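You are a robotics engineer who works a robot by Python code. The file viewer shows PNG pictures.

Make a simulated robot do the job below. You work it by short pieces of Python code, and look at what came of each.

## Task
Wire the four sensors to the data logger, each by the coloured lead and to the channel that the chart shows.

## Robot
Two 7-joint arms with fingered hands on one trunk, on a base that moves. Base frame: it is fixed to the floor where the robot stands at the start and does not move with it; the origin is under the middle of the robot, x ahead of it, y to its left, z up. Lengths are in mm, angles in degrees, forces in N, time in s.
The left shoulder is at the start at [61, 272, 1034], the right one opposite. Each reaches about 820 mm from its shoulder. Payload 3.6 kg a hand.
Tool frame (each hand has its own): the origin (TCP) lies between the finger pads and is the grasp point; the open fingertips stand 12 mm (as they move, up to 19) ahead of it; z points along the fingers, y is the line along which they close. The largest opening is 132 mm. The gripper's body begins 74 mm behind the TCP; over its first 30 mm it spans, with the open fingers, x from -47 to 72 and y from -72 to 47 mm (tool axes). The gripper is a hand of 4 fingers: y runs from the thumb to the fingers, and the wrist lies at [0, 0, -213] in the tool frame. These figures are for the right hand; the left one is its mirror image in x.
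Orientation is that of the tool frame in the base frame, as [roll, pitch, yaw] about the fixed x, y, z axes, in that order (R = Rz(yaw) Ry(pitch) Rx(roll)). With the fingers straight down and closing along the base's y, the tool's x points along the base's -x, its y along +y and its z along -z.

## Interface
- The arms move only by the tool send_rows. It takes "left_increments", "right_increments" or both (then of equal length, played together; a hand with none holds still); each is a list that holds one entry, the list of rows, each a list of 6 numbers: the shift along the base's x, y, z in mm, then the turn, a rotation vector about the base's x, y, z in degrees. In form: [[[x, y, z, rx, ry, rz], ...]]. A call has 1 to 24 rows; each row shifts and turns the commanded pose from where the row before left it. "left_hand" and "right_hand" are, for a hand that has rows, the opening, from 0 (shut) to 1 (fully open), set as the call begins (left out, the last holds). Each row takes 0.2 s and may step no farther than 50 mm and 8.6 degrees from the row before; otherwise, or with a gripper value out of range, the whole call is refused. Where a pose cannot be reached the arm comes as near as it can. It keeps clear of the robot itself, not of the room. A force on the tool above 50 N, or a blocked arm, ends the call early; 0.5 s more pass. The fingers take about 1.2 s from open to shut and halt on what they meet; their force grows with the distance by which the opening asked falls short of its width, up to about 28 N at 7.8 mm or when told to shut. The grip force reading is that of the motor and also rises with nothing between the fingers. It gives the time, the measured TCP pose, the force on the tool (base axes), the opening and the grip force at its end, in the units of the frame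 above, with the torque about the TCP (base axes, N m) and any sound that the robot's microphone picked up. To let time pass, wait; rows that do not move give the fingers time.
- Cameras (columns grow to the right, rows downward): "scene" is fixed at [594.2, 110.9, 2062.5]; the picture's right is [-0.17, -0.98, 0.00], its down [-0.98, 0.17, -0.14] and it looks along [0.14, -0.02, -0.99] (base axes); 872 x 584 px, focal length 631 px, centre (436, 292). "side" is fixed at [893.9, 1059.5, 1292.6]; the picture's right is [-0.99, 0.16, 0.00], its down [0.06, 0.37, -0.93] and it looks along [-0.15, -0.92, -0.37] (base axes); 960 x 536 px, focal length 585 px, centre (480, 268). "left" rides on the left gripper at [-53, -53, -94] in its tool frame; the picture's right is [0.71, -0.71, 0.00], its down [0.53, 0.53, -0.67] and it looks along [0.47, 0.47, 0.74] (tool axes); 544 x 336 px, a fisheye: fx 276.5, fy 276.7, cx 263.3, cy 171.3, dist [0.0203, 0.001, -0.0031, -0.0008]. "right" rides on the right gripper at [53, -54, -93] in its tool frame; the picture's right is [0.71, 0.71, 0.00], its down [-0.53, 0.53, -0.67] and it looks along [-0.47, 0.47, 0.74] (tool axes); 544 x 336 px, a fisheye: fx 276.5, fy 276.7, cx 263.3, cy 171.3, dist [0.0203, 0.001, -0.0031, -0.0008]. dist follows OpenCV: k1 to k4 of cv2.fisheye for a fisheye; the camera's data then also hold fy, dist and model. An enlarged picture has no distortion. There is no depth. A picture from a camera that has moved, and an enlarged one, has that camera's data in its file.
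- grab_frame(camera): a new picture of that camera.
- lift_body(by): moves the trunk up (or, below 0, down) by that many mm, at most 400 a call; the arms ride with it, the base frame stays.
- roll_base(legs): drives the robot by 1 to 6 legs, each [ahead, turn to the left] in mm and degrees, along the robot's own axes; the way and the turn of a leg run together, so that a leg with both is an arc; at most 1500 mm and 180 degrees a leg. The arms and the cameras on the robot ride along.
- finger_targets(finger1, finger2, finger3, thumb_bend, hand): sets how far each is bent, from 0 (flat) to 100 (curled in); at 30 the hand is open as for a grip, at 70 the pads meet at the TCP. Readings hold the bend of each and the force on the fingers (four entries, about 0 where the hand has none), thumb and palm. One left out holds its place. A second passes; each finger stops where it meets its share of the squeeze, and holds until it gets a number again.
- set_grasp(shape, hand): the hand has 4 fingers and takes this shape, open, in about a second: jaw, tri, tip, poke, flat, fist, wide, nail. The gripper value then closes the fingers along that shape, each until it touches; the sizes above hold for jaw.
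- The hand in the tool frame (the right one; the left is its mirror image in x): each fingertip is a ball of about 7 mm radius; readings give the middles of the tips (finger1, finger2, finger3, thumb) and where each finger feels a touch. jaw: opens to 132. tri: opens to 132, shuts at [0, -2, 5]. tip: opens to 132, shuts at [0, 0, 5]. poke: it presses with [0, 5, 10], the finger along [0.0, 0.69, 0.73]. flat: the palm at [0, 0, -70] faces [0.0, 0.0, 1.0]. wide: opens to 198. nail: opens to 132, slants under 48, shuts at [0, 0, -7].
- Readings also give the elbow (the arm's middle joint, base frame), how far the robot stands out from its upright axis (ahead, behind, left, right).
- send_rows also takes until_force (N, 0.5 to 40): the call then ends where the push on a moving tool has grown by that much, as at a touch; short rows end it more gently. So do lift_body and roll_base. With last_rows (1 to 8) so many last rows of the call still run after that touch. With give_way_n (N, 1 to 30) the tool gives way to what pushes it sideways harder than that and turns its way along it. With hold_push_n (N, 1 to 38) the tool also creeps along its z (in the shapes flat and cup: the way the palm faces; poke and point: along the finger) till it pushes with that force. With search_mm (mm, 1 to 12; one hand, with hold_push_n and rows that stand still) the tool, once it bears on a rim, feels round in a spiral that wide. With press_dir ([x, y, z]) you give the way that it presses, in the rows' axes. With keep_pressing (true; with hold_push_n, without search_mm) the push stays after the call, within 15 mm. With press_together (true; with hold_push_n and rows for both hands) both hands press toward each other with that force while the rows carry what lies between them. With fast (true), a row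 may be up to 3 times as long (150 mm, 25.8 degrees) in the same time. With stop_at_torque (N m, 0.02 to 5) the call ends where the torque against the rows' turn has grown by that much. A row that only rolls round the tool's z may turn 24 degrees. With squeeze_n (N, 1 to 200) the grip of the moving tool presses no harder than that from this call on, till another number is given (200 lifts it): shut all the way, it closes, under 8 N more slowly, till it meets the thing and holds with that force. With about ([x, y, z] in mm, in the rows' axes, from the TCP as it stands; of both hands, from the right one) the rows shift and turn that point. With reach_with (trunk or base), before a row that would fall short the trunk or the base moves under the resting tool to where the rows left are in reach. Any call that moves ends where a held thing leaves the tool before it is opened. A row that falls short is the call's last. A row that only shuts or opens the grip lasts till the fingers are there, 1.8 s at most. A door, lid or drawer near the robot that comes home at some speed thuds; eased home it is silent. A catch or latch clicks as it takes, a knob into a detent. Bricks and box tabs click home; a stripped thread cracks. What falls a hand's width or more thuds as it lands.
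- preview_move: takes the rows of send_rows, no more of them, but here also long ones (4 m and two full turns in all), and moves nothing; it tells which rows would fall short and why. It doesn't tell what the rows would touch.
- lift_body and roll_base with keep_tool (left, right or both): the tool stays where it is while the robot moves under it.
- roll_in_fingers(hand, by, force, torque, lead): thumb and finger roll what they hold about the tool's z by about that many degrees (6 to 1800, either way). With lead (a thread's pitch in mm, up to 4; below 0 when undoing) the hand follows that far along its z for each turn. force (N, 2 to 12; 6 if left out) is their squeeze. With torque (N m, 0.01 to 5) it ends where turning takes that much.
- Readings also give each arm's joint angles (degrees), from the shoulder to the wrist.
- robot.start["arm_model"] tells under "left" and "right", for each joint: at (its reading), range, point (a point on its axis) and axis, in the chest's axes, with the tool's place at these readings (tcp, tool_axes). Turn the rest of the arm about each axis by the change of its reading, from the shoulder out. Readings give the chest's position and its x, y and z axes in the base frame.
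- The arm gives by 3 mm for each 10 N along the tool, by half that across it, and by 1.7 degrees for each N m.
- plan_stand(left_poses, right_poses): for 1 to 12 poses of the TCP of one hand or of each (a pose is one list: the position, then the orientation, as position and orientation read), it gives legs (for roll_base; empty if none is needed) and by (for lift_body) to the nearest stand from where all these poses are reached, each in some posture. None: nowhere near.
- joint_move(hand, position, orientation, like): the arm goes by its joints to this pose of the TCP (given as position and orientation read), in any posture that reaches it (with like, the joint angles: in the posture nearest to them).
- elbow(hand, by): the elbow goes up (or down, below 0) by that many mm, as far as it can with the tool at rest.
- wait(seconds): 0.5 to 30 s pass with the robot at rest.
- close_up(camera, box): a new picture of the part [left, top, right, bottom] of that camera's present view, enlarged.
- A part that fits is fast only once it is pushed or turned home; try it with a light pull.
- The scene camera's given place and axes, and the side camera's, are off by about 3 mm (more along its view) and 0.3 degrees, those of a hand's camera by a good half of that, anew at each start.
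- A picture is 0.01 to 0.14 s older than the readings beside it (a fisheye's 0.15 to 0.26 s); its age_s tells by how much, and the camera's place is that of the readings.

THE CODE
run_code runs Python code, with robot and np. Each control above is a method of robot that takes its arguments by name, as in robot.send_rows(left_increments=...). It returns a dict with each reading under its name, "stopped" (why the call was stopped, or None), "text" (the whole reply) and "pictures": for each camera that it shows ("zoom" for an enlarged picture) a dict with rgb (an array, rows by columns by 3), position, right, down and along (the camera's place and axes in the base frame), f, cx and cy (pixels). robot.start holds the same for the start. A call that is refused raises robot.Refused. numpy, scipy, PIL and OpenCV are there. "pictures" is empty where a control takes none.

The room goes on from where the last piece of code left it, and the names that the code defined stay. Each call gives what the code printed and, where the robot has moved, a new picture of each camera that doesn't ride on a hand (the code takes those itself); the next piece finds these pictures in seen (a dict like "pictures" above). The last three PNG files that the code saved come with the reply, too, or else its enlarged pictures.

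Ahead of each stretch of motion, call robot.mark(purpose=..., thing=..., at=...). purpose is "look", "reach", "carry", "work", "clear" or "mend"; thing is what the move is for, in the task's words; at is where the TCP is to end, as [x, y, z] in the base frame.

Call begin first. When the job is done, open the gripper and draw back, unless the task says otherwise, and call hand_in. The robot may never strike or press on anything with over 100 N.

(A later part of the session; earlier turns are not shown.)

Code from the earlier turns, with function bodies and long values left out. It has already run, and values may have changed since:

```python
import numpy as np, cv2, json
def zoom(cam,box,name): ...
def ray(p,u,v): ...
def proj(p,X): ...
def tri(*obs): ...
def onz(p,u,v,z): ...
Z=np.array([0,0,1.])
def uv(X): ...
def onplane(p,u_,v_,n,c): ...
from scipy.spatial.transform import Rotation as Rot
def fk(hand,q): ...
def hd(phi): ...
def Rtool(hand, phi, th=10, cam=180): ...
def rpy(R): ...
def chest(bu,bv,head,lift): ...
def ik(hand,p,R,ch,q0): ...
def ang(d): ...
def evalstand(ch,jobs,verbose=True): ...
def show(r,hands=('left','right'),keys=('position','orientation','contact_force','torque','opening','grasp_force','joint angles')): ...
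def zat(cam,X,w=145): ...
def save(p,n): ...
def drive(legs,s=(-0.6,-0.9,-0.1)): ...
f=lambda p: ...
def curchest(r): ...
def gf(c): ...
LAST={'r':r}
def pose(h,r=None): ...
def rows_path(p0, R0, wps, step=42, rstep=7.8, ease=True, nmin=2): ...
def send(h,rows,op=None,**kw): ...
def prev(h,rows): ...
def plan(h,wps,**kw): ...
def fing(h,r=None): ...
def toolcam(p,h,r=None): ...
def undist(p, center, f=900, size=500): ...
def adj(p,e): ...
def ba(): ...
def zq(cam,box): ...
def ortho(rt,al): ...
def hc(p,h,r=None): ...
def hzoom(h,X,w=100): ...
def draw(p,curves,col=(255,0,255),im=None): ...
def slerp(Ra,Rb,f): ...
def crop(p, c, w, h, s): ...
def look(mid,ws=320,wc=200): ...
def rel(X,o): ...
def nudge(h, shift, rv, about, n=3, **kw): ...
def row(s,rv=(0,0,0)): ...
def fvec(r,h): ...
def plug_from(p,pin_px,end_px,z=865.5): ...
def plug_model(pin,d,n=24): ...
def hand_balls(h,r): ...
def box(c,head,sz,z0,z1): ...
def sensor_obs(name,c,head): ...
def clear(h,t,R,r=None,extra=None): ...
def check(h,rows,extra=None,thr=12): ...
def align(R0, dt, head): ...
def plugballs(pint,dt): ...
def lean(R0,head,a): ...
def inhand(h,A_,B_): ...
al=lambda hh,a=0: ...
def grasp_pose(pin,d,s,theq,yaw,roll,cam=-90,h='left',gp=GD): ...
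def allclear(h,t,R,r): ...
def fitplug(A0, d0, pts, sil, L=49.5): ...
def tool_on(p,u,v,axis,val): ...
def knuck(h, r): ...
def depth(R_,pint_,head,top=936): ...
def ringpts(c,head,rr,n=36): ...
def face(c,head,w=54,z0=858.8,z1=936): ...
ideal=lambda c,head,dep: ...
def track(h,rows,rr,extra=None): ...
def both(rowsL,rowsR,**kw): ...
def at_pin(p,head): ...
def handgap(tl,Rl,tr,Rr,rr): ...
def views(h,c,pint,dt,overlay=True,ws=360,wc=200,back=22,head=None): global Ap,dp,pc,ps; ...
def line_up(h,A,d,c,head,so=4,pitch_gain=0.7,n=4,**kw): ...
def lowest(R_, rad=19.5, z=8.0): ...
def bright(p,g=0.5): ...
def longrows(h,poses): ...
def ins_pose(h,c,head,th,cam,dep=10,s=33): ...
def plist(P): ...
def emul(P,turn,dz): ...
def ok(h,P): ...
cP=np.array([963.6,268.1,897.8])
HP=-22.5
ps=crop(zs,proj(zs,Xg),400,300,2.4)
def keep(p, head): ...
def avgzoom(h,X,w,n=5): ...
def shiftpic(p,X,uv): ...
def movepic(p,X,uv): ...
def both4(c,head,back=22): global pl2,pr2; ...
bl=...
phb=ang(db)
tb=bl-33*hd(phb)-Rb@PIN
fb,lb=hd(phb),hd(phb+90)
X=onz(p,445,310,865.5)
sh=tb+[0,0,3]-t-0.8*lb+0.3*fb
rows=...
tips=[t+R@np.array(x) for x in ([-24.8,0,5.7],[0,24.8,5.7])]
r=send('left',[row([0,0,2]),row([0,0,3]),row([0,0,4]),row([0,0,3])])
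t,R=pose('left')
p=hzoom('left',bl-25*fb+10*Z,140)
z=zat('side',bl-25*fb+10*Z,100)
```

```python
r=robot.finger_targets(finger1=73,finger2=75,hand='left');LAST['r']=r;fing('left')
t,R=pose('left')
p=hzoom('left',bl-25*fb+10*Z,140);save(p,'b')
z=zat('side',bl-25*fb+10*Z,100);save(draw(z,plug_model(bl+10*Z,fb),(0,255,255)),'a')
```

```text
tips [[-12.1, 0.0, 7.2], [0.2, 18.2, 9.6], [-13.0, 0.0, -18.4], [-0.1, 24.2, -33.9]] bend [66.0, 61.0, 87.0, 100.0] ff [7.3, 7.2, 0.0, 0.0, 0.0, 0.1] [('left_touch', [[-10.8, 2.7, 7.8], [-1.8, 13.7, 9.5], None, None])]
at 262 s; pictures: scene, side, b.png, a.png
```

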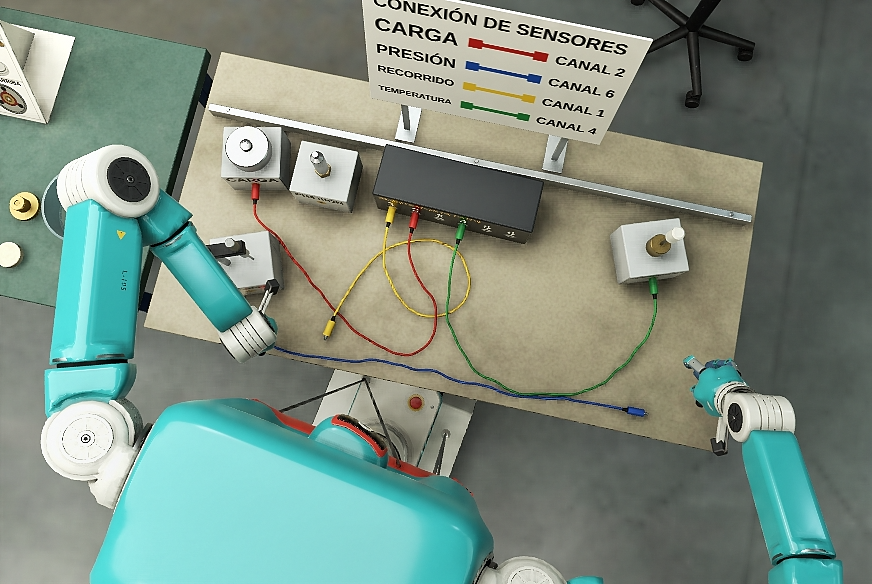

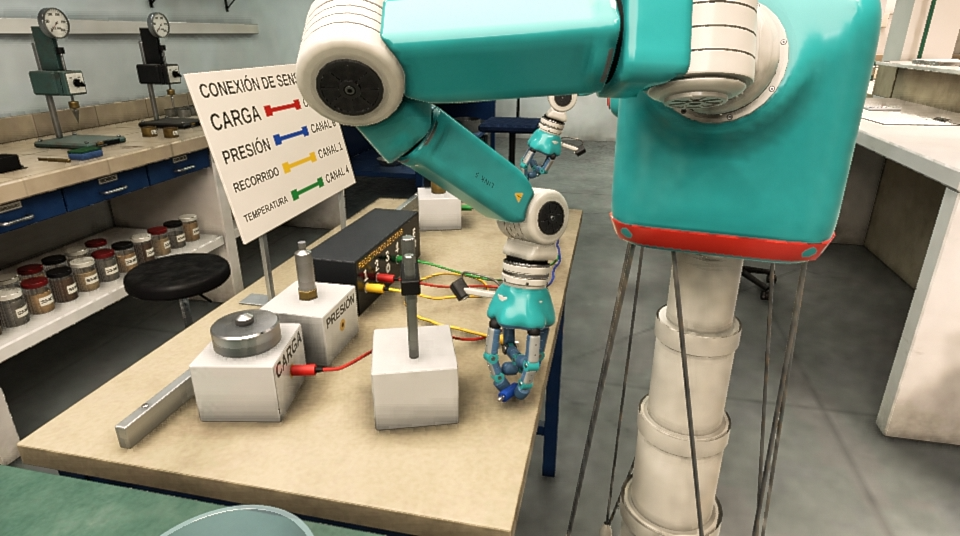

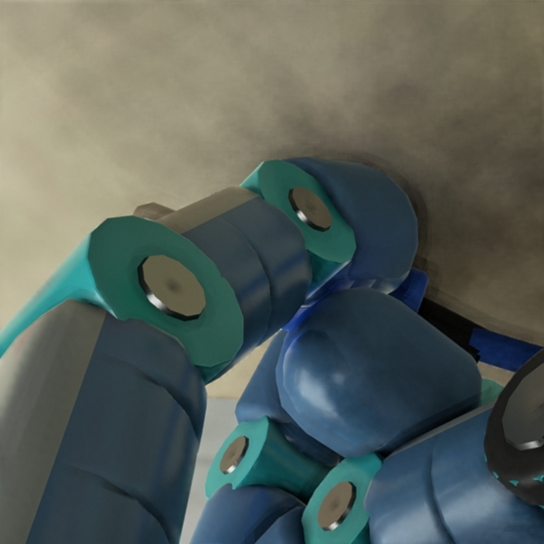

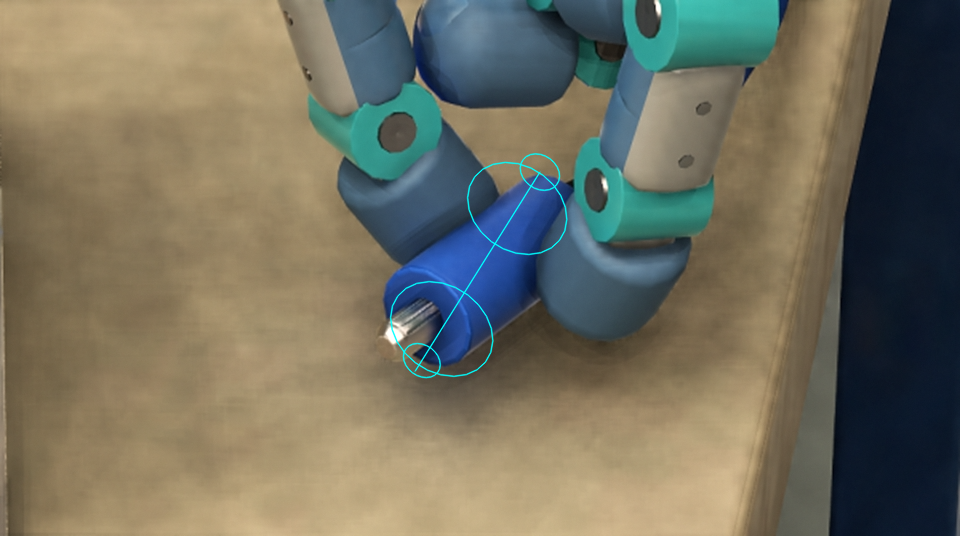

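```python
A,d=fitplug(bl+10*Z,hd(42),[(z,390,340,0.2),(z,428,314,10),(p,476,344,49.5),(p,138,208,0)],[])
pint,dt=inhand('left',A,A-49.5*d);print(pint.round(1),dt.round(2),'tool yaw of plug',np.degrees(np.arctan2(dt[1],dt[0])).round(1))
save(draw(p,plug_model(A,d),(0,255,255)),'b');save(draw(z,plug_model(A,d),(0,255,255)),'a')
t,R=pose('left');K=knuck('left',LAST['r'])
Rg=align(R,dt,HP);print('depth',depth(Rg,pint,HP,936),'tool z',Rg[:,2].round(2))
def yawR(a): return Rot.from_euler('z',a,degrees=True).as_matrix()@R
wps=[(t+[6,-6,30],yawR(0)),(np.array([762,375,962.]),yawR(-8)),(np.array([790,305,990.]),yawR(-24)),(np.array([850,262,975.]),yawR(-44)),at_pin(cP-30*hd(HP)+[0,-3,22],HP+4),at_pin(cP-16*hd(HP)+[0,0,1],HP)]
rows=plan('left',wps,step=30,rstep=5.5);print(len(rows));print(prev('left',rows)[:300])
track('left',rows,LAST['r'])
```

```text
pin [768.7 458.3 875.3] heading 32.2 pitch 12.6 res [ 1.4 -0.5  0.3 -0.4  0.7 -0.8 -0.5 -0.5  0.  -0.6  0.4  0.5]
plug len 49.5 heading 32.2 pitch 12.6
[-30.9  20.6  16.1] [-0.95  0.33 -0.  ] tool yaw of plug 161.0
depth (np.float64(-4.2), array([-40.,   8., -25.])) tool z [ 0.04  0.1  -0.99]
14
every row is in reach
left fingertips at the last pose, as now bent (base frame): [[921.0, 271.0, 908.0], [924.0, 292.0, 907.0], [921.0, 267.0, 932.0], [926.0, 292.0, 951.0]]
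[906. 278. 924.] {'pres': 12.5}
[909. 278. 919.] {'pres': 7.7}
[911. 278. 914.] {'pres': 3.5}
at 262 s; pictures: scene, side, b.png, a.png
```

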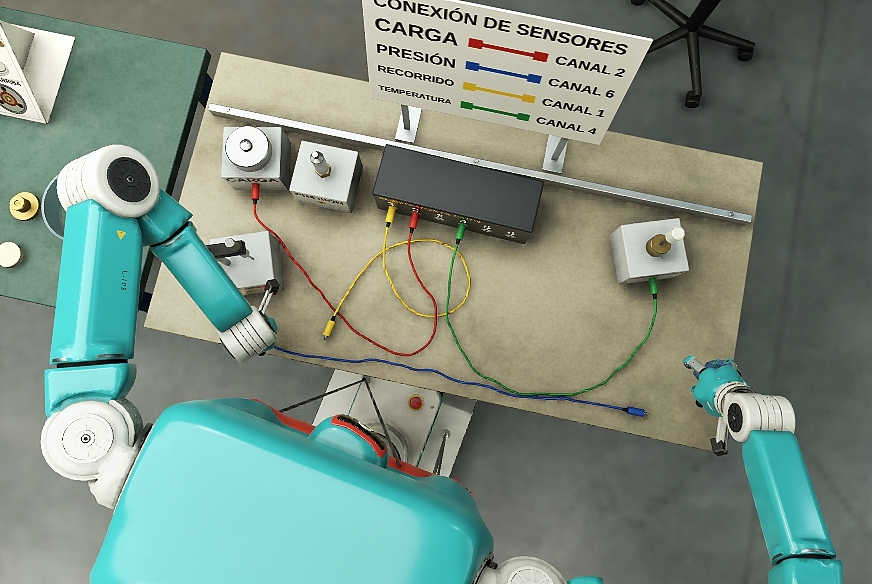

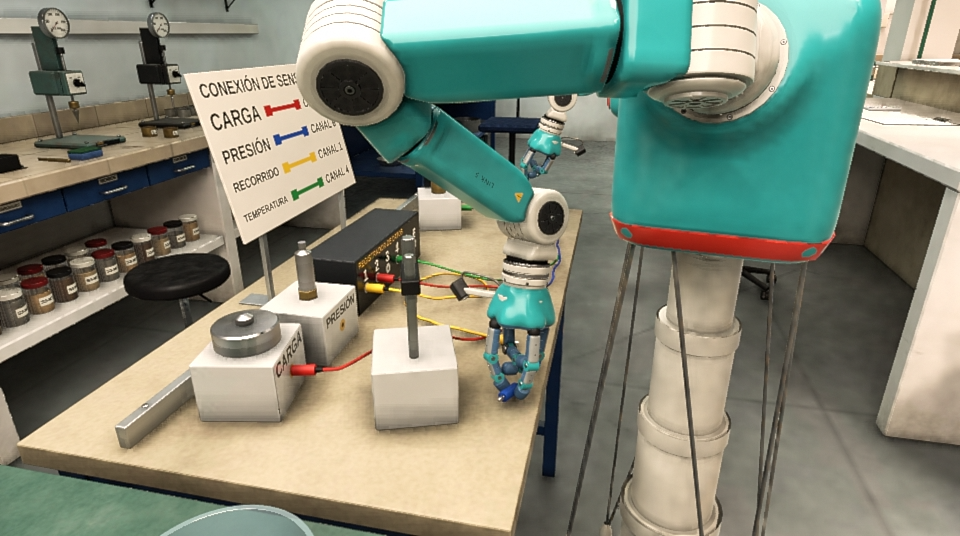

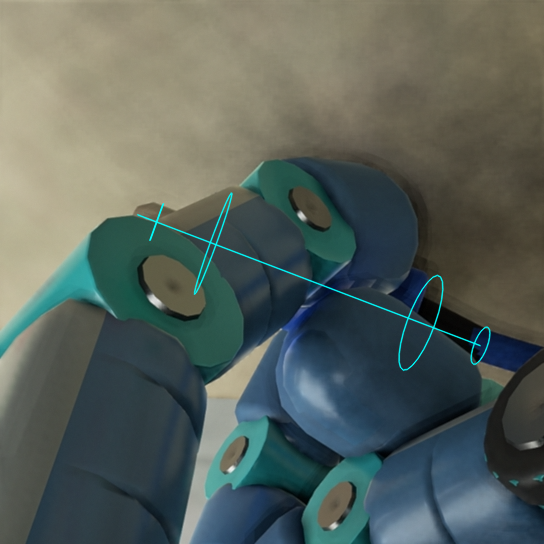

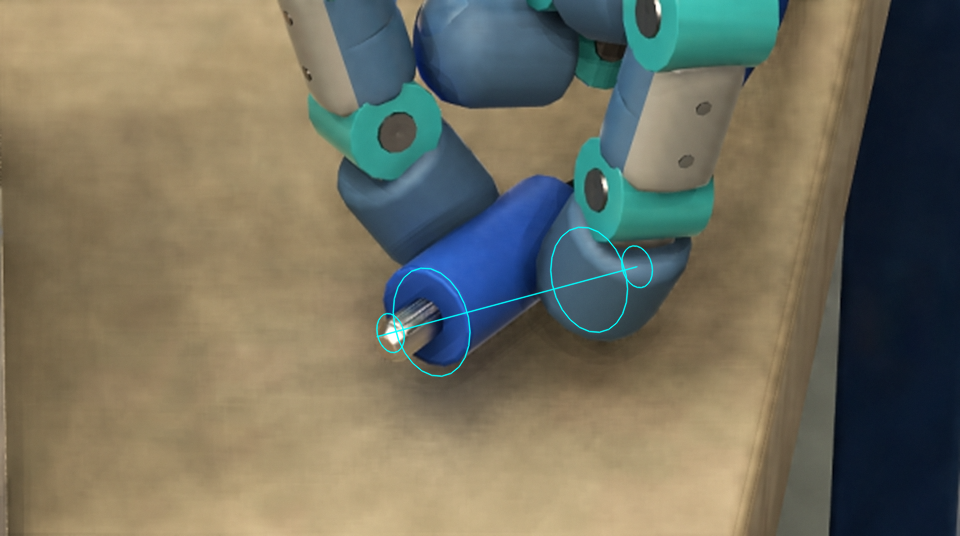

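```python
A,d=fitplug(bl+10*Z,hd(44),[(z,390,340,0.2),(z,428,314,10),(p,476,344,49.5),(p,138,214,0)],[(z,420,256,7),(z,522,184,7),(z,475,348,7),(z,535,303,7)])
pint,dt=inhand('left',A,A-49.5*d);print(pint.round(1),dt.round(2),'tool yaw of plug',np.degrees(np.arctan2(dt[1],dt[0])).round(1))
save(draw(p,plug_model(A,d),(0,255,255)),'b');save(draw(z,plug_model(A,d),(0,255,255)),'a')
Rg=align(R,dt,HP);print('depth',depth(Rg,pint,HP,936),'tool z',Rg[:,2].round(2))
for a in (-3,-6): print(a,depth(lean(Rg,HP,a),pint,HP,936))
```

```text
pin [768.6 460.2 875. ] heading 42.1 pitch 2.8 res [ 1.1  0.2 -0.7  0.2  0.  -0.1 -1.4 -1.4  0.   0.1  1.   0.9 -0.3  0.1 -0.1 -0.3]
plug len 49.5 heading 42.1 pitch 2.8
[-31.2  22.4  16.8] [-0.87  0.46  0.18] tool yaw of plug 152.0
depth (np.float64(8.4), array([-38.,   8., -23.])) tool z [ 0.19 -0.01 -0.98]
-3 (np.float64(10.3), array([-38.,   8., -23.]))
-6 (np.float64(11.1), array([-40.,   8., -25.]))
at 262 s; pictures: b.png, a.png
```

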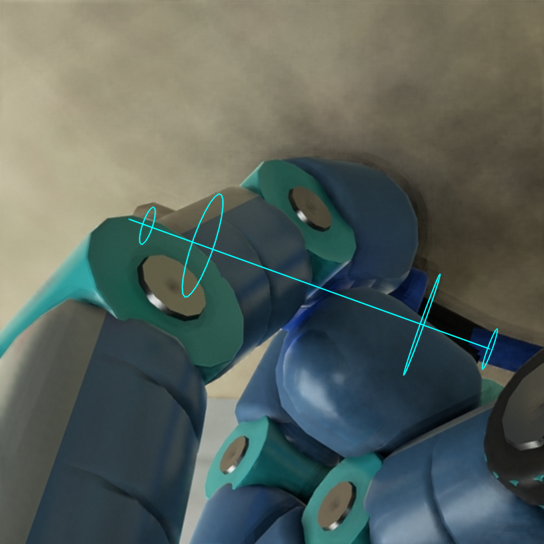

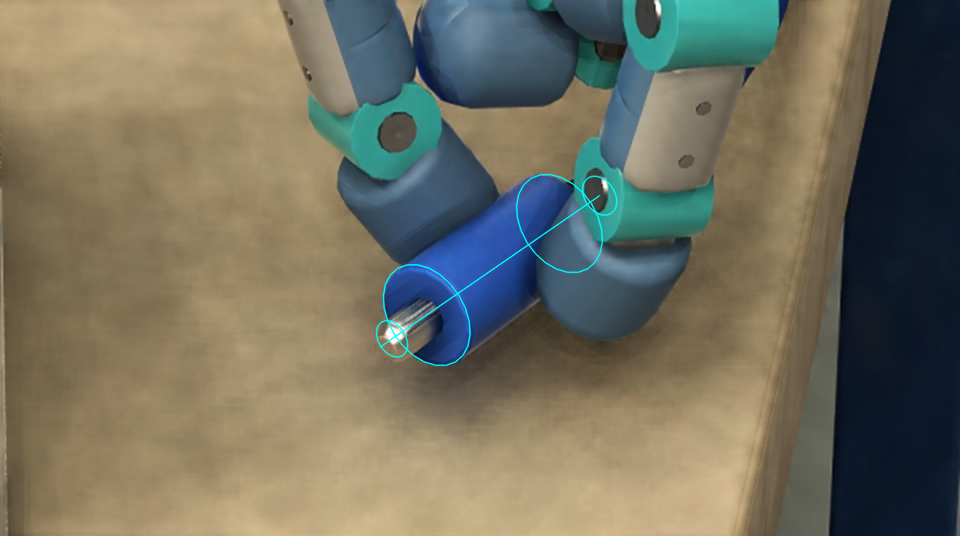

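```python
t,R=pose('left')
wps=[(t+[8,-5,28],yawR(1)),(np.array([764,378,958.]),yawR(-5)),(np.array([792,308,990.]),yawR(-20)),(np.array([835,268,990.]),yawR(-38))]
rows=plan('left',wps,step=27,rstep=5);tx=prev('left',rows);print(len(rows),tx[:200]);track('left',rows,LAST['r'])
assert tx.startswith('every')
r=send('left',rows);show(r,('left',));fing('left')
t,R=pose('left');Ap=t+R@pint;dp=R@dt
p=hzoom('left',Ap-25*dp,140);save(draw(p,plug_model(Ap,dp),(0,255,255)),'b')
z=zat('side',Ap-25*dp,120);save(draw(z,plug_model(Ap,dp),(0,255,255)),'a')
```

```text
12 every row is in reach
left fingertips at the last pose, as now bent (base frame): [[847.0, 263.0, 986.0], [844.0, 285.0, 984.0], [843.0, 261.0, 1011.0], [837.0, 287.0, 1028.0]]
t 264.5 stopped None
  left position [834.1, 268.6, 991.2]; orientation [170.2, 10.0, 155.2]; contact_force [0.5, 0.0, -0.4]; torque [-0.02, -0.02, 0.0]; opening 34.1; grasp_force 7.2; joint angles [106.4, 40.4, -118.0, 120.8, -98.0, 59.0, 17.0]
  tips [[-12.1, 0.0, 7.2], [0.2, 18.2, 9.6], [-12.6, 0.4, -17.1], [-0.1, 24.2, -33.9]] bend [66.0, 61.0, 87.0, 100.0] ff [7.1, 6.9, 0.0, 0.0, 0.0, 0.0] [('left_touch', [[-10.0, 2.6, 7.6], [-2.1, 14.2, 9.6], None, None])]
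at 264 s; pictures: scene, side, b.png, a.png
```

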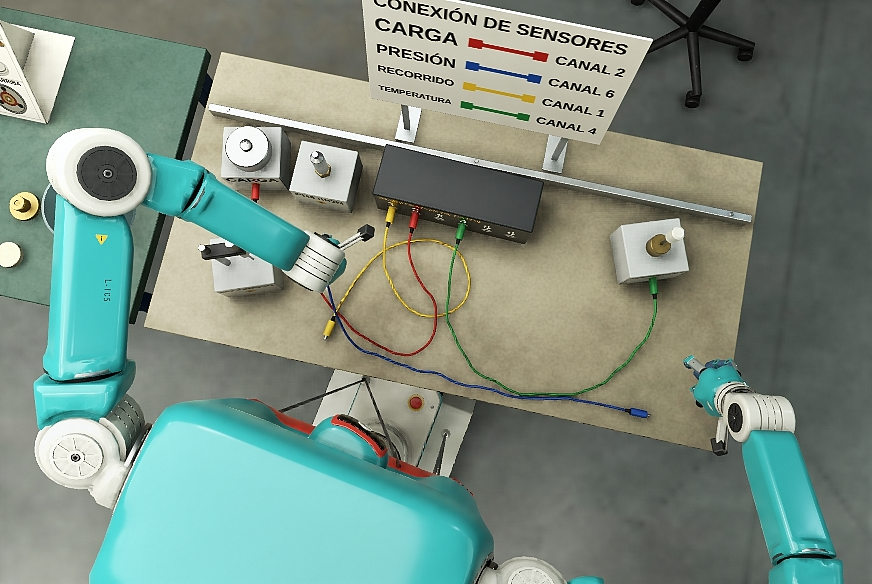

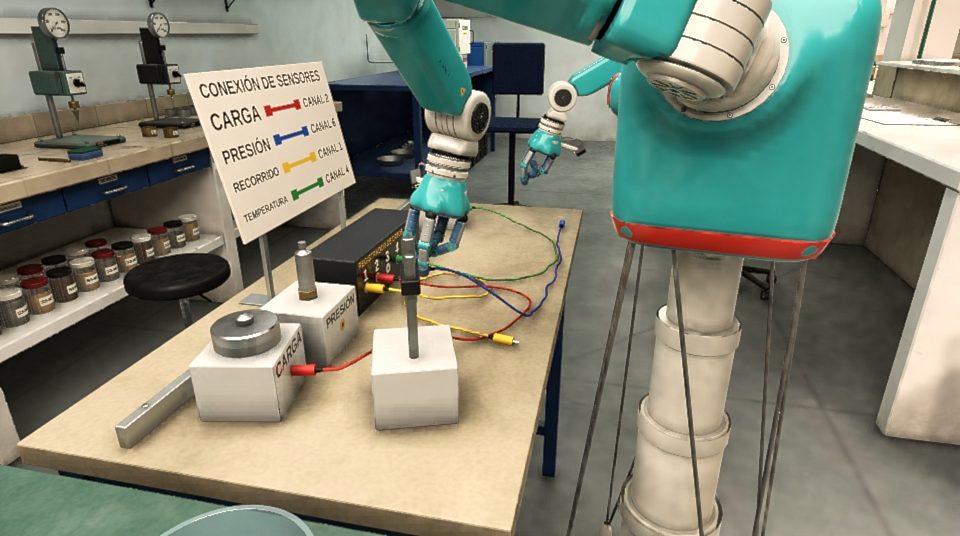

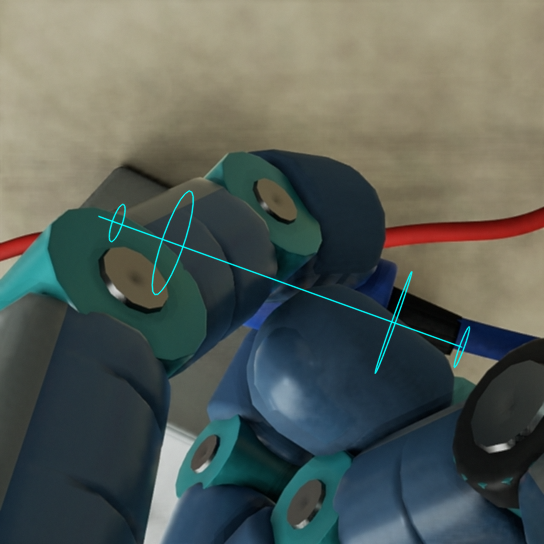

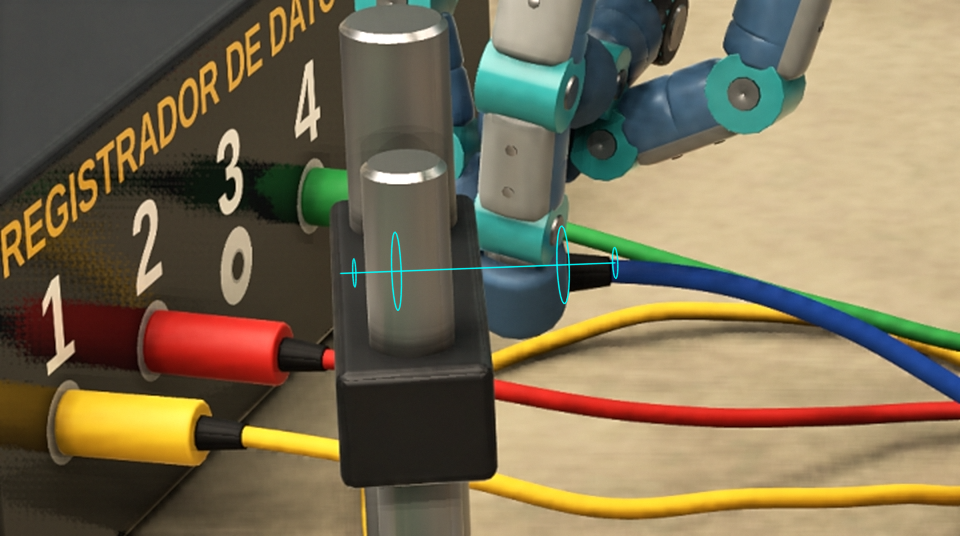

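```python
t,R=pose('left')
wps=[(np.array([872,252,975.]),yawR(-14)),at_pin(cP-32*hd(HP)+[-2,-6,24],HP+3),at_pin(cP-17*hd(HP)+[0,0,1],HP)]
rows=plan('left',wps,step=20,rstep=4.5);tx=prev('left',rows);print(len(rows),tx[:200]);track('left',rows,LAST['r'])
assert tx.startswith('every')
r=send('left',rows);show(r,('left',));fing('left')
f_,l_=hd(HP),hd(HP+90)
views('left',cP,pint,dt,head=HP,ws=480)
p=hzoom('left',Ap-15*dp,150);save(draw(p,plug_model(Ap,dp)+[ringpts(cP,HP,9)],(0,255,255)),'c')
```

```text
9 every row is in reach
left fingertips at the last pose, as now bent (base frame): [[918.0, 275.0, 902.0], [925.0, 295.0, 901.0], [914.0, 274.0, 926.0], [921.0, 299.0, 945.0]]
t 266.8 stopped None
  left position [909.9, 284.6, 907.3]; orientation [171.6, 6.9, 128.4]; contact_force [0.0, 0.8, -0.3]; torque [0.0, 0.01, -0.02]; opening 34.4; grasp_force 7.3; joint angles [95.6, 43.7, -125.3, 107.6, -106.6, 44.8, -20.3]
  tips [[-12.7, 0.0, 6.6], [-0.8, 16.4, 9.1], [-12.6, 0.4, -17.1], [-0.1, 24.2, -33.9]] bend [65.0, 62.0, 87.0, 100.0] ff [7.1, 6.7, 0.1, 0.0, 0.1, 0.1] [('left_touch', [[-10.8, 3.1, 7.7], [-1.6, 13.5, 10.1], None, None])]
pred rel [-15.5   0.3   0. ]
at 267 s; pictures: scene, side, a.png, b.png, c.png
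```

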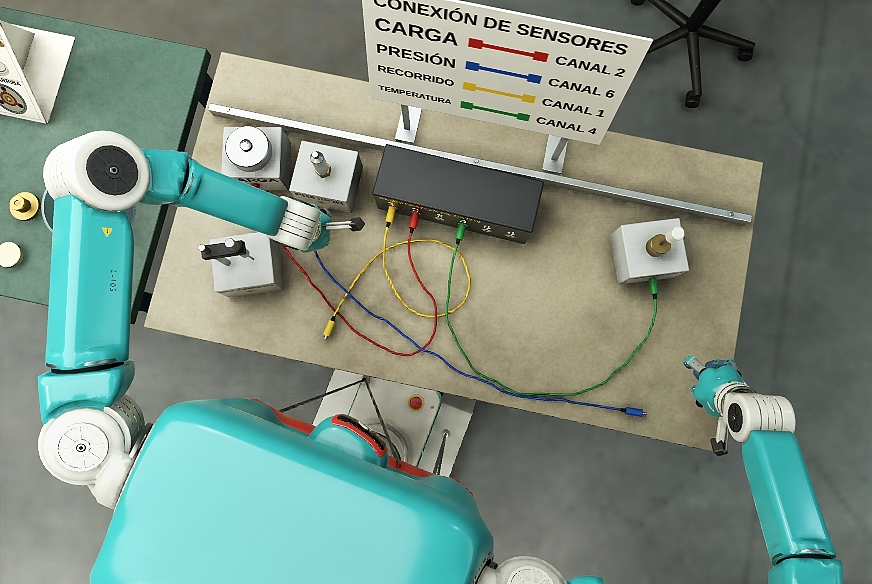

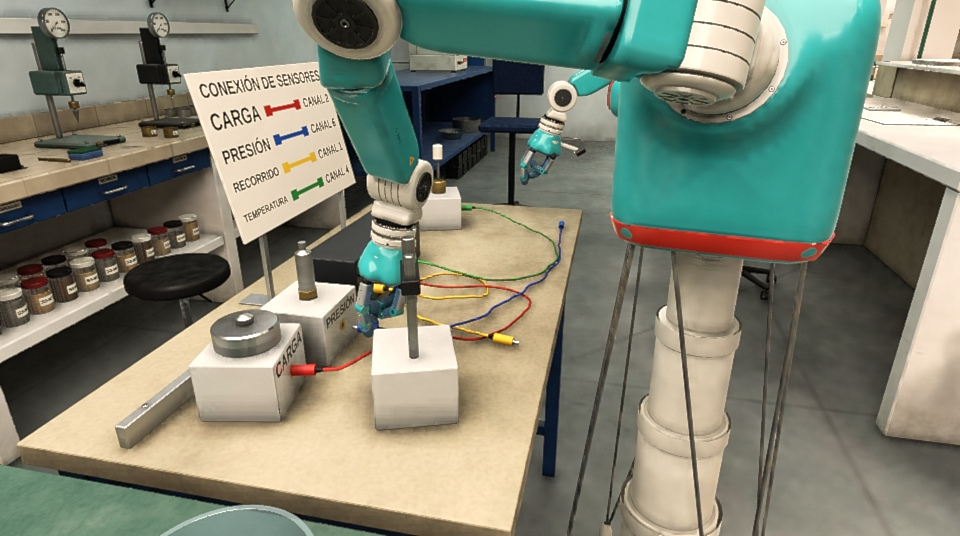

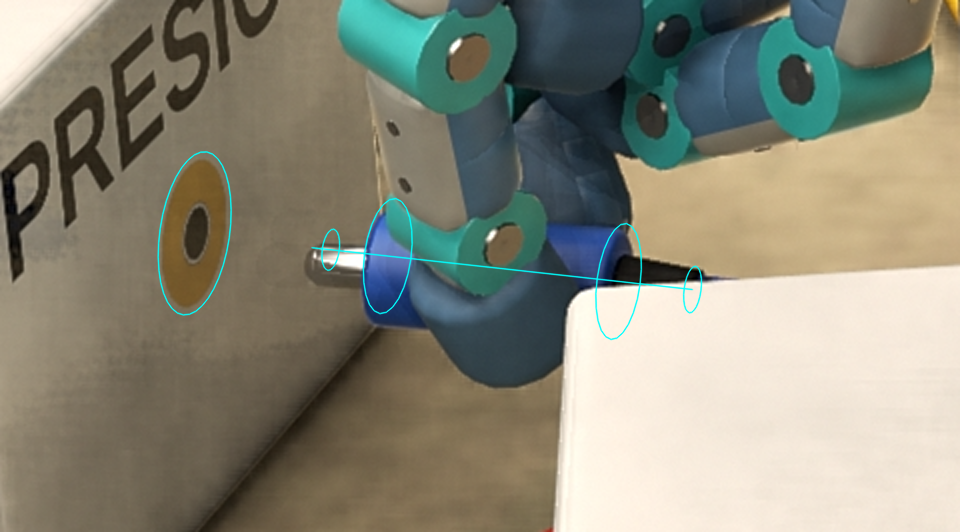

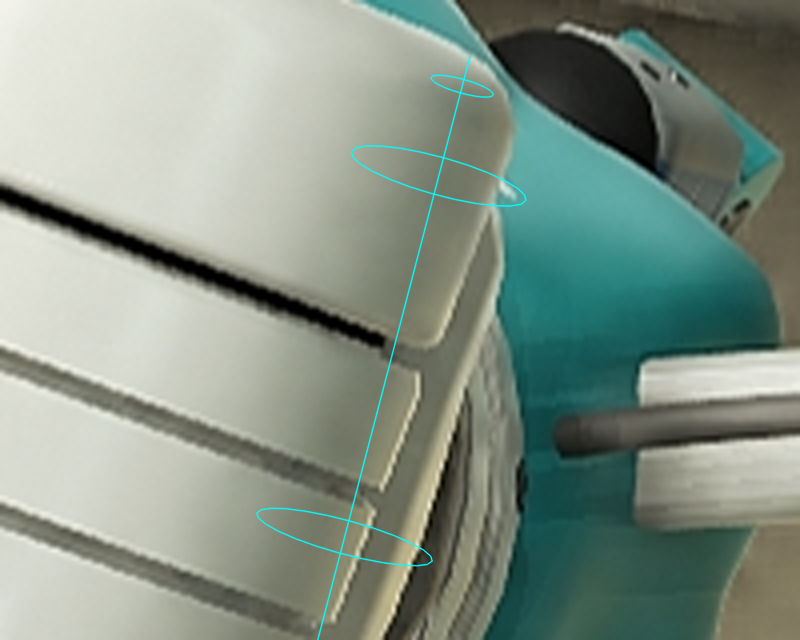

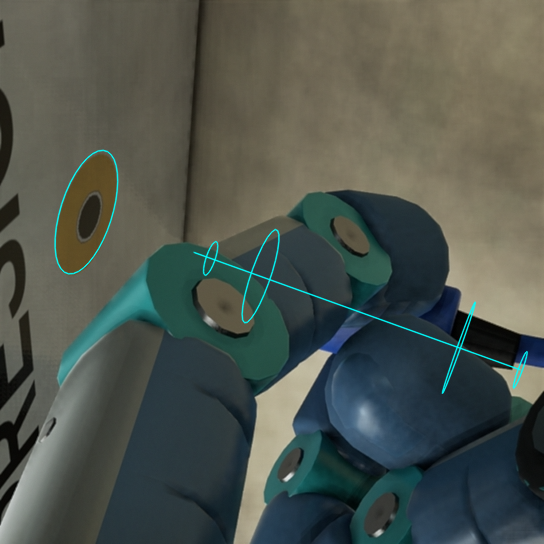

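```python
pl=movepic(p,cP,(89,215));print(pl['position']-p['position'])
plz=avgzoom('left',Ap-35*dp,70);plz['position']=plz['position']+(pl['position']-p['position'])
A,d=fitplug(Ap,dp,[(ps,305,264,0),(ps,386,270,10),(pl,518,349,49.5),(pl,455,329,40)],[(ps,552,225,7),(ps,610,228,7),(ps,382,326,7),(ps,420,328,7),(ps,335,245,2.5),(ps,335,285,2.5),(pl,330,350,7)])
print(rel(A,cP).round(1),rel(A-49.5*d,cP).round(1))
save(draw(ps,plug_model(A,d),(0,255,255)),'a');save(draw(pl,plug_model(A,d)+[ringpts(cP,HP,9)],(0,255,255)),'b');save(draw(bright(plz,.7),plug_model(A,d),(0,255,255)),'c')
```

```text
[ 0.08 -0.27 -0.09]
pin [950.7 275.2 896.3] heading -18.6 pitch 0.0 res [ 0.4 -0.1  0.2  0.7 -0.1  0.2 -0.5  0.2  0.1 -0.5  0.4  0.2 -0.2  0.  -0.1 -0.2 -0.1 -0.1  0.7]
[-14.6   1.6  -1.5] [-64.   -1.8  -1.5]
at 267 s; pictures: a.png, b.png, c.png
```

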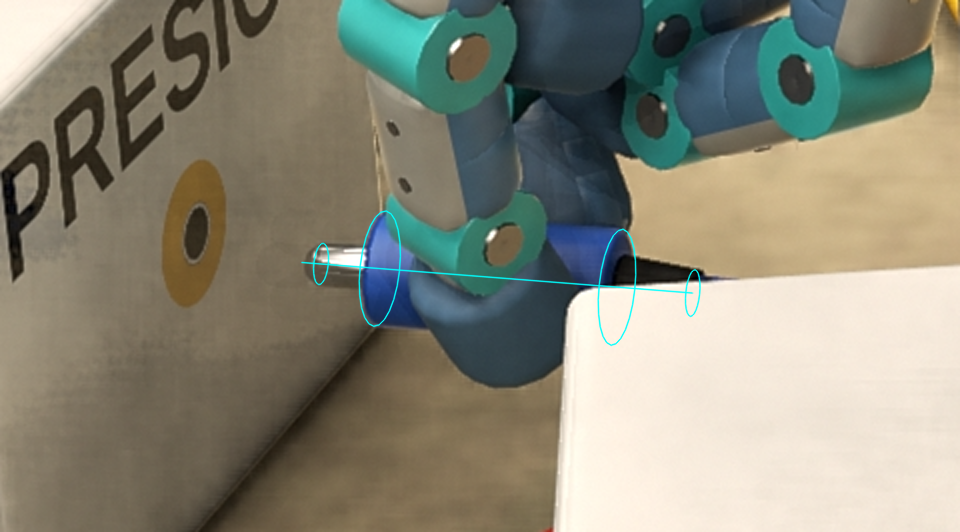

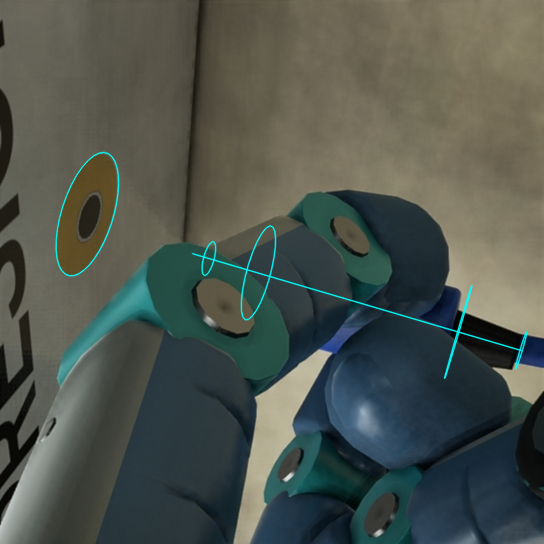

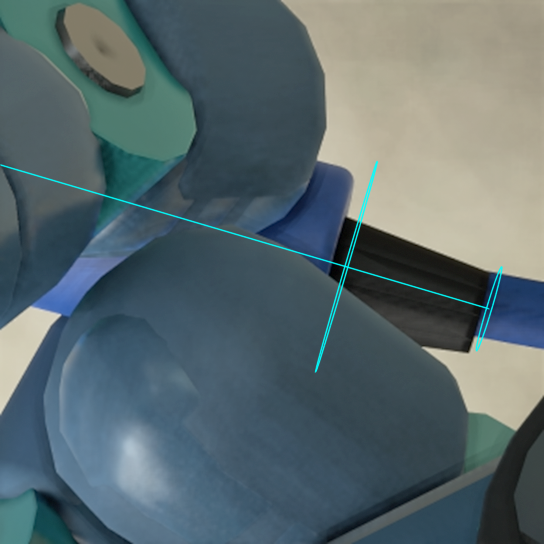

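```python
A,d=fitplug(A,d,[(ps,305,264,0),(ps,386,270,10),(plz,480,312,49.5),(plz,340,272,40)],[(ps,552,225,7),(ps,610,228,7),(ps,382,326,7),(ps,420,328,7),(ps,335,245,2.5),(ps,335,285,2.5),(plz,36,306,7),(plz,66,315,7),(plz,322,161,7)])
print(rel(A,cP).round(1),rel(A-49.5*d,cP).round(1))
save(draw(ps,plug_model(A,d),(0,255,255)),'a');save(draw(bright(plz,.7),plug_model(A,d),(0,255,255)),'c')
pint,dt=inhand('left',A,A-49.5*d);t,R=pose('left');K=knuck('left',LAST['r']);print(pint.round(1),dt.round(2),depth(align(R,dt,HP),pint,HP,936))
print('contacts mid (tool)',np.mean([x for x in LAST['r']['left_touch'][:2]],0), 'axis dist', [np.linalg.norm(np.cross(np.array(x)-pint,dt)).round(1) for x in LAST['r']['left_touch'][:2]])
```

```text
pin [950.7 275.9 896.7] heading -18.5 pitch 0.1 res [ 0.5 -0.1  0.2  0.7 -0.1  0.2 -0.6  0.4  0.2 -0.4  0.3  0.1 -0.1  0.  -0.1 -0.2 -0.1 -0.1  0.3  0.3 -0.3]
[-14.9   2.2  -1.1] [-64.3  -1.2  -1.2]
plug len 49.5 heading -18.5 pitch 0.1
[-30.7  24.2  18.1] [-0.83  0.53  0.18] (np.float64(9.7), array([-38.,   8., -23.]))
contacts mid (tool) [-6.2  8.3  8.9] axis dist [np.float64(8.9), np.float64(7.0)]
at 267 s; pictures: a.png, c.png
```

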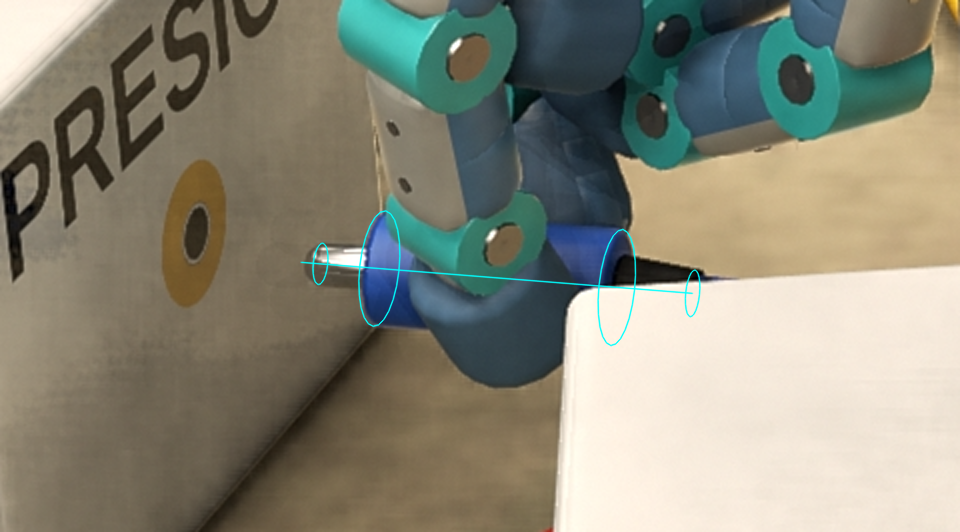

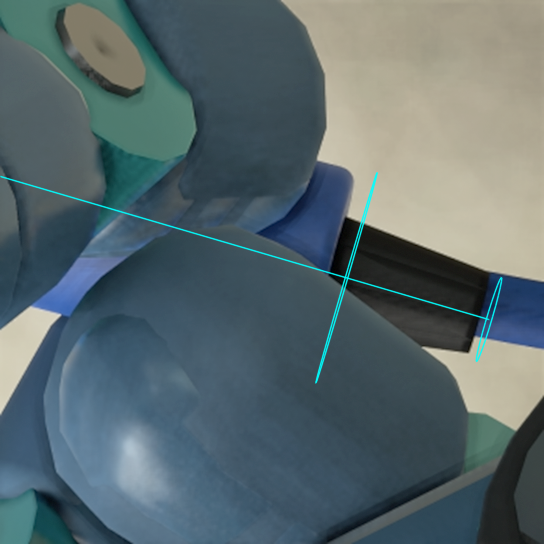

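```python
robot.mark(purpose='work',thing='blue lead plug into PRESIÓN',at=at_pin(cP+10*hd(HP),HP)[0].round(0).tolist())
r=line_up('left',A,d,cP,HP,so=3)
show(r,('left',));fing('left')
views('left',cP,pint,dt,head=HP,ws=480)
save(draw(ps,ideal(cP,HP,-3),(0,255,255)),'a')
p=hzoom('left',Ap-20*dp,130);save(draw(p,ideal(cP,HP,-3)+[ringpts(cP,HP,9)],(0,255,255)),'b')
plz=avgzoom('left',Ap-35*dp,70);save(draw(bright(plz,.7),ideal(cP,HP,-3),(0,255,255)),'c')
```

```text
t 268.1 stopped None
  left position [919.7, 280.7, 908.7]; orientation [171.7, 7.5, 124.5]; contact_force [-0.1, 0.0, -0.5]; torque [0.02, 0.01, 0.02]; opening 34.4; grasp_force 6.3; joint angles [95.7, 44.2, -125.5, 106.2, -106.1, 43.2, -25.8]
  tips [[-12.7, 0.0, 6.6], [-0.8, 16.4, 9.1], [-12.4, -0.9, -16.5], [-0.1, 24.2, -33.9]] bend [65.0, 62.0, 86.0, 100.0] ff [6.2, 6.5, 0.1, 0.1, 0.0, 0.1] [('left_touch', [[-10.8, 2.7, 9.2], [-2.0, 14.3, 10.0], None, None])]
pred rel [-3.8 -0.5  0.6]
at 270 s; pictures: scene, side, a.png, b.png, c.png
```

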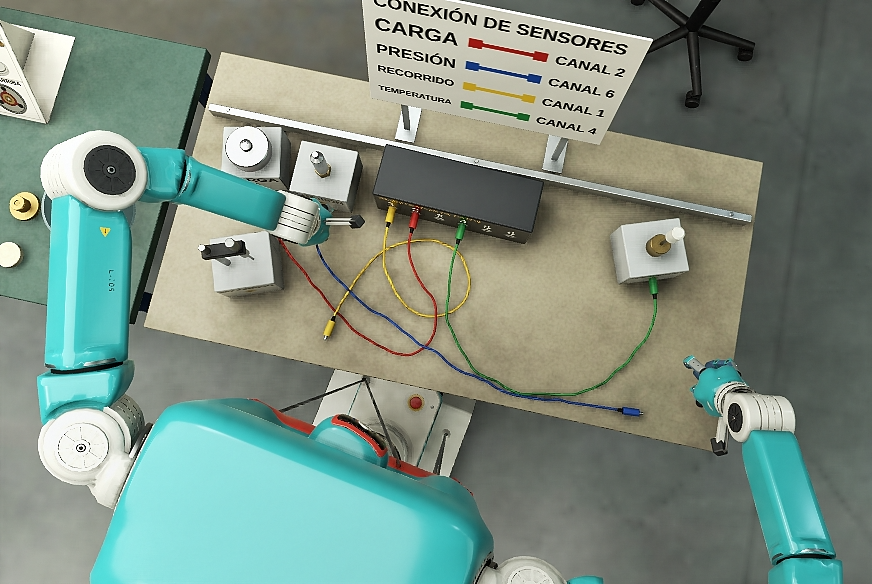

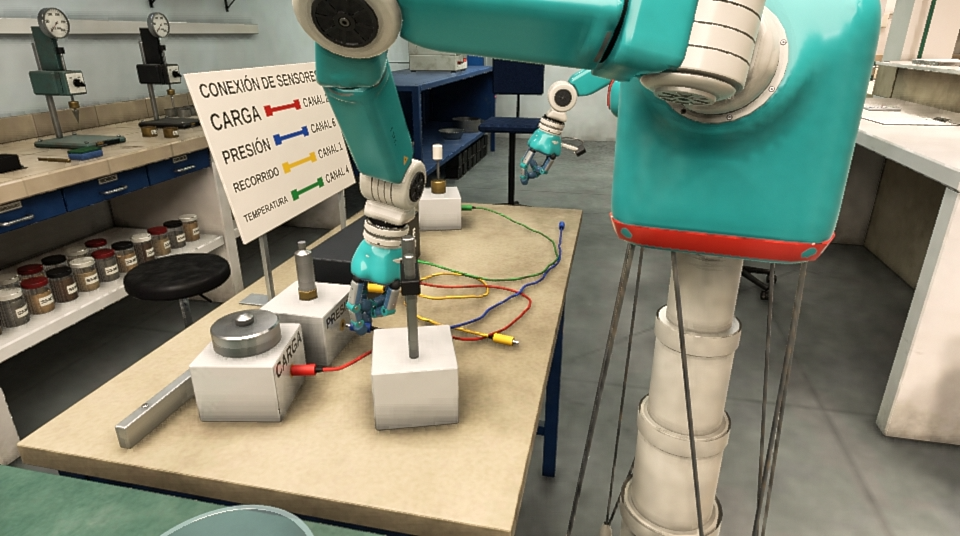

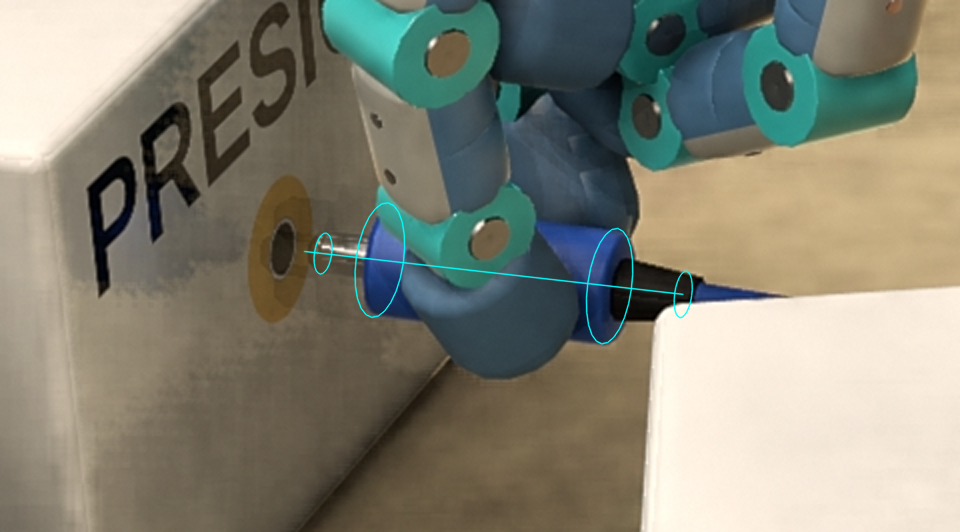

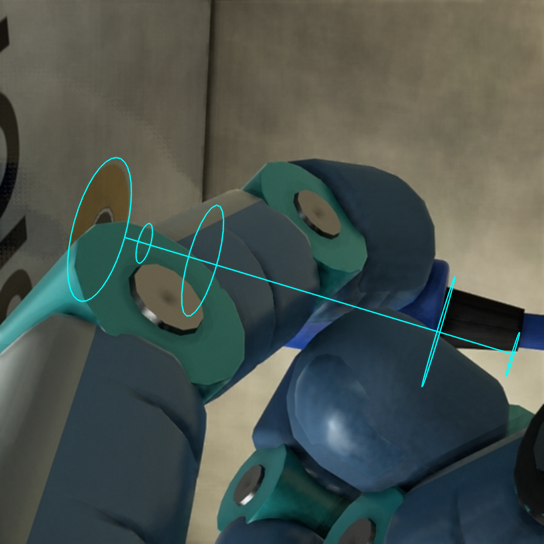

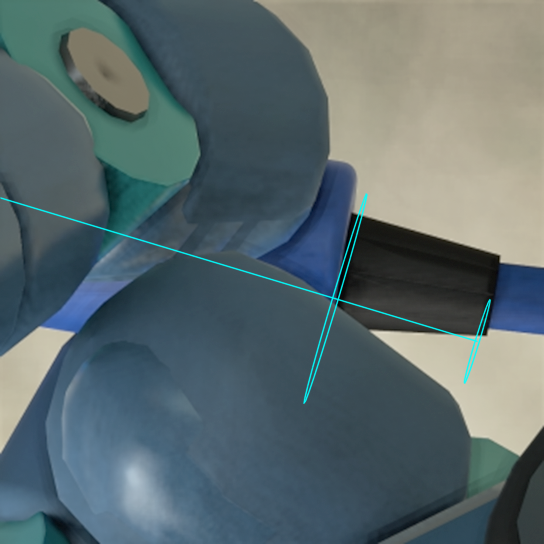

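```python
A,d=fitplug(Ap,dp,[(ps,306,253,0),(ps,385,261,10),(ps,616,288,40),(plz,493,295,49.5),(plz,343,270,40)],[(ps,545,223,7),(ps,610,229,7),(ps,380,316,7),(ps,412,319,7),(ps,575,340,7),(ps,335,235,2.5),(plz,42,327,7),(plz,78,331,7),(plz,335,160,7)])
print(rel(A,cP).round(1),rel(A-49.5*d,cP).round(1))
ps_old=ps
views('left',cP,pint,dt,head=HP,ws=480)
save(draw(ps,plug_model(A,d),(0,255,255)),'a');plz2=hzoom('left',Ap-35*dp,70);save(draw(bright(plz2,.7),plug_model(A,d),(0,255,255)),'b')
```

```text
pin [960.9 271.  898.8] heading -17.9 pitch 2.9 res [ 0.4 -0.1  0.3  0.5 -0.   0.2 -0.3 -0.  -0.  -0.1  0.3  0.2 -0.4  0.2 -0.  -0.3 -0.1 -0.3 -0.4 -0.2 -0.1  0.3  0.1 -0.2]
[-3.6  1.6  1. ] [-52.8  -2.4  -1.5]
pred rel [-3.8 -0.5  0.6]
at 270 s; pictures: a.png, b.png
```

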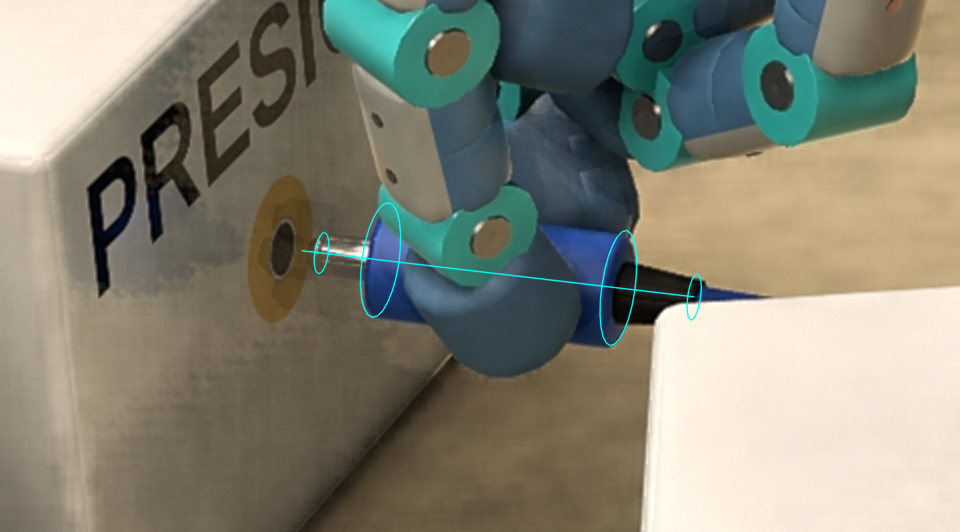

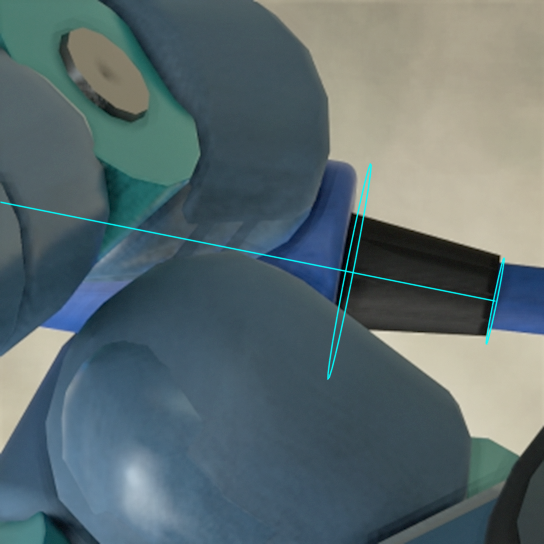

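```python
A=A-0.3*Z-0.1*l_
pint,dt=inhand('left',A,A-49.5*d)
r=nudge('left',cP-2.0*f_-A,-1.0*Z+1.5*l_,A,n=2)
r=send('left',[row(1.5*f_)]*11,until_force=7)
show(r,('left',));fing('left');print(fvec(r,'left').round(1))
views('left',cP,pint,dt,head=HP,ws=480)
save(draw(ps,ideal(cP,HP,5),(0,255,255)),'a')
plz=hzoom('left',Ap-35*dp,70);save(draw(bright(plz,.7),ideal(cP,HP,5),(0,255,255)),'b')
```

```text
plug len 49.5 heading -17.9 pitch 2.9
t 273.2 stopped stopped in row 9 (left hand): the force on the tool changed by as much as was asked; the commanded pose now lies on the row's line, as far along as the tool got
  left position [927.4, 275.5, 909.3]; orientation [172.7, 5.8, 123.9]; contact_force [-1.9, 0.2, -0.5]; torque [0.02, 0.06, 0.02]; opening 34.4; grasp_force 8.0; joint angles [95.2, 43.8, -124.6, 102.5, -99.6, 43.1, -33.7]
  tips [[-12.7, 0.0, 6.6], [-0.5, 15.8, 8.9], [-12.4, -0.9, -16.5], [-0.1, 24.2, -33.9]] bend [65.0, 63.0, 86.0, 100.0] ff [8.1, 7.7, 0.0, 0.0, 0.1, 0.0] [('left_touch', [[-11.4, 2.7, 10.3], [-2.4, 13.2, 9.6], None, None])]
[-1.8 -0.5 -0.5]
pred rel [ 5.3 -0.8 -0.1]
at 273 s; pictures: scene, side, a.png, b.png
```

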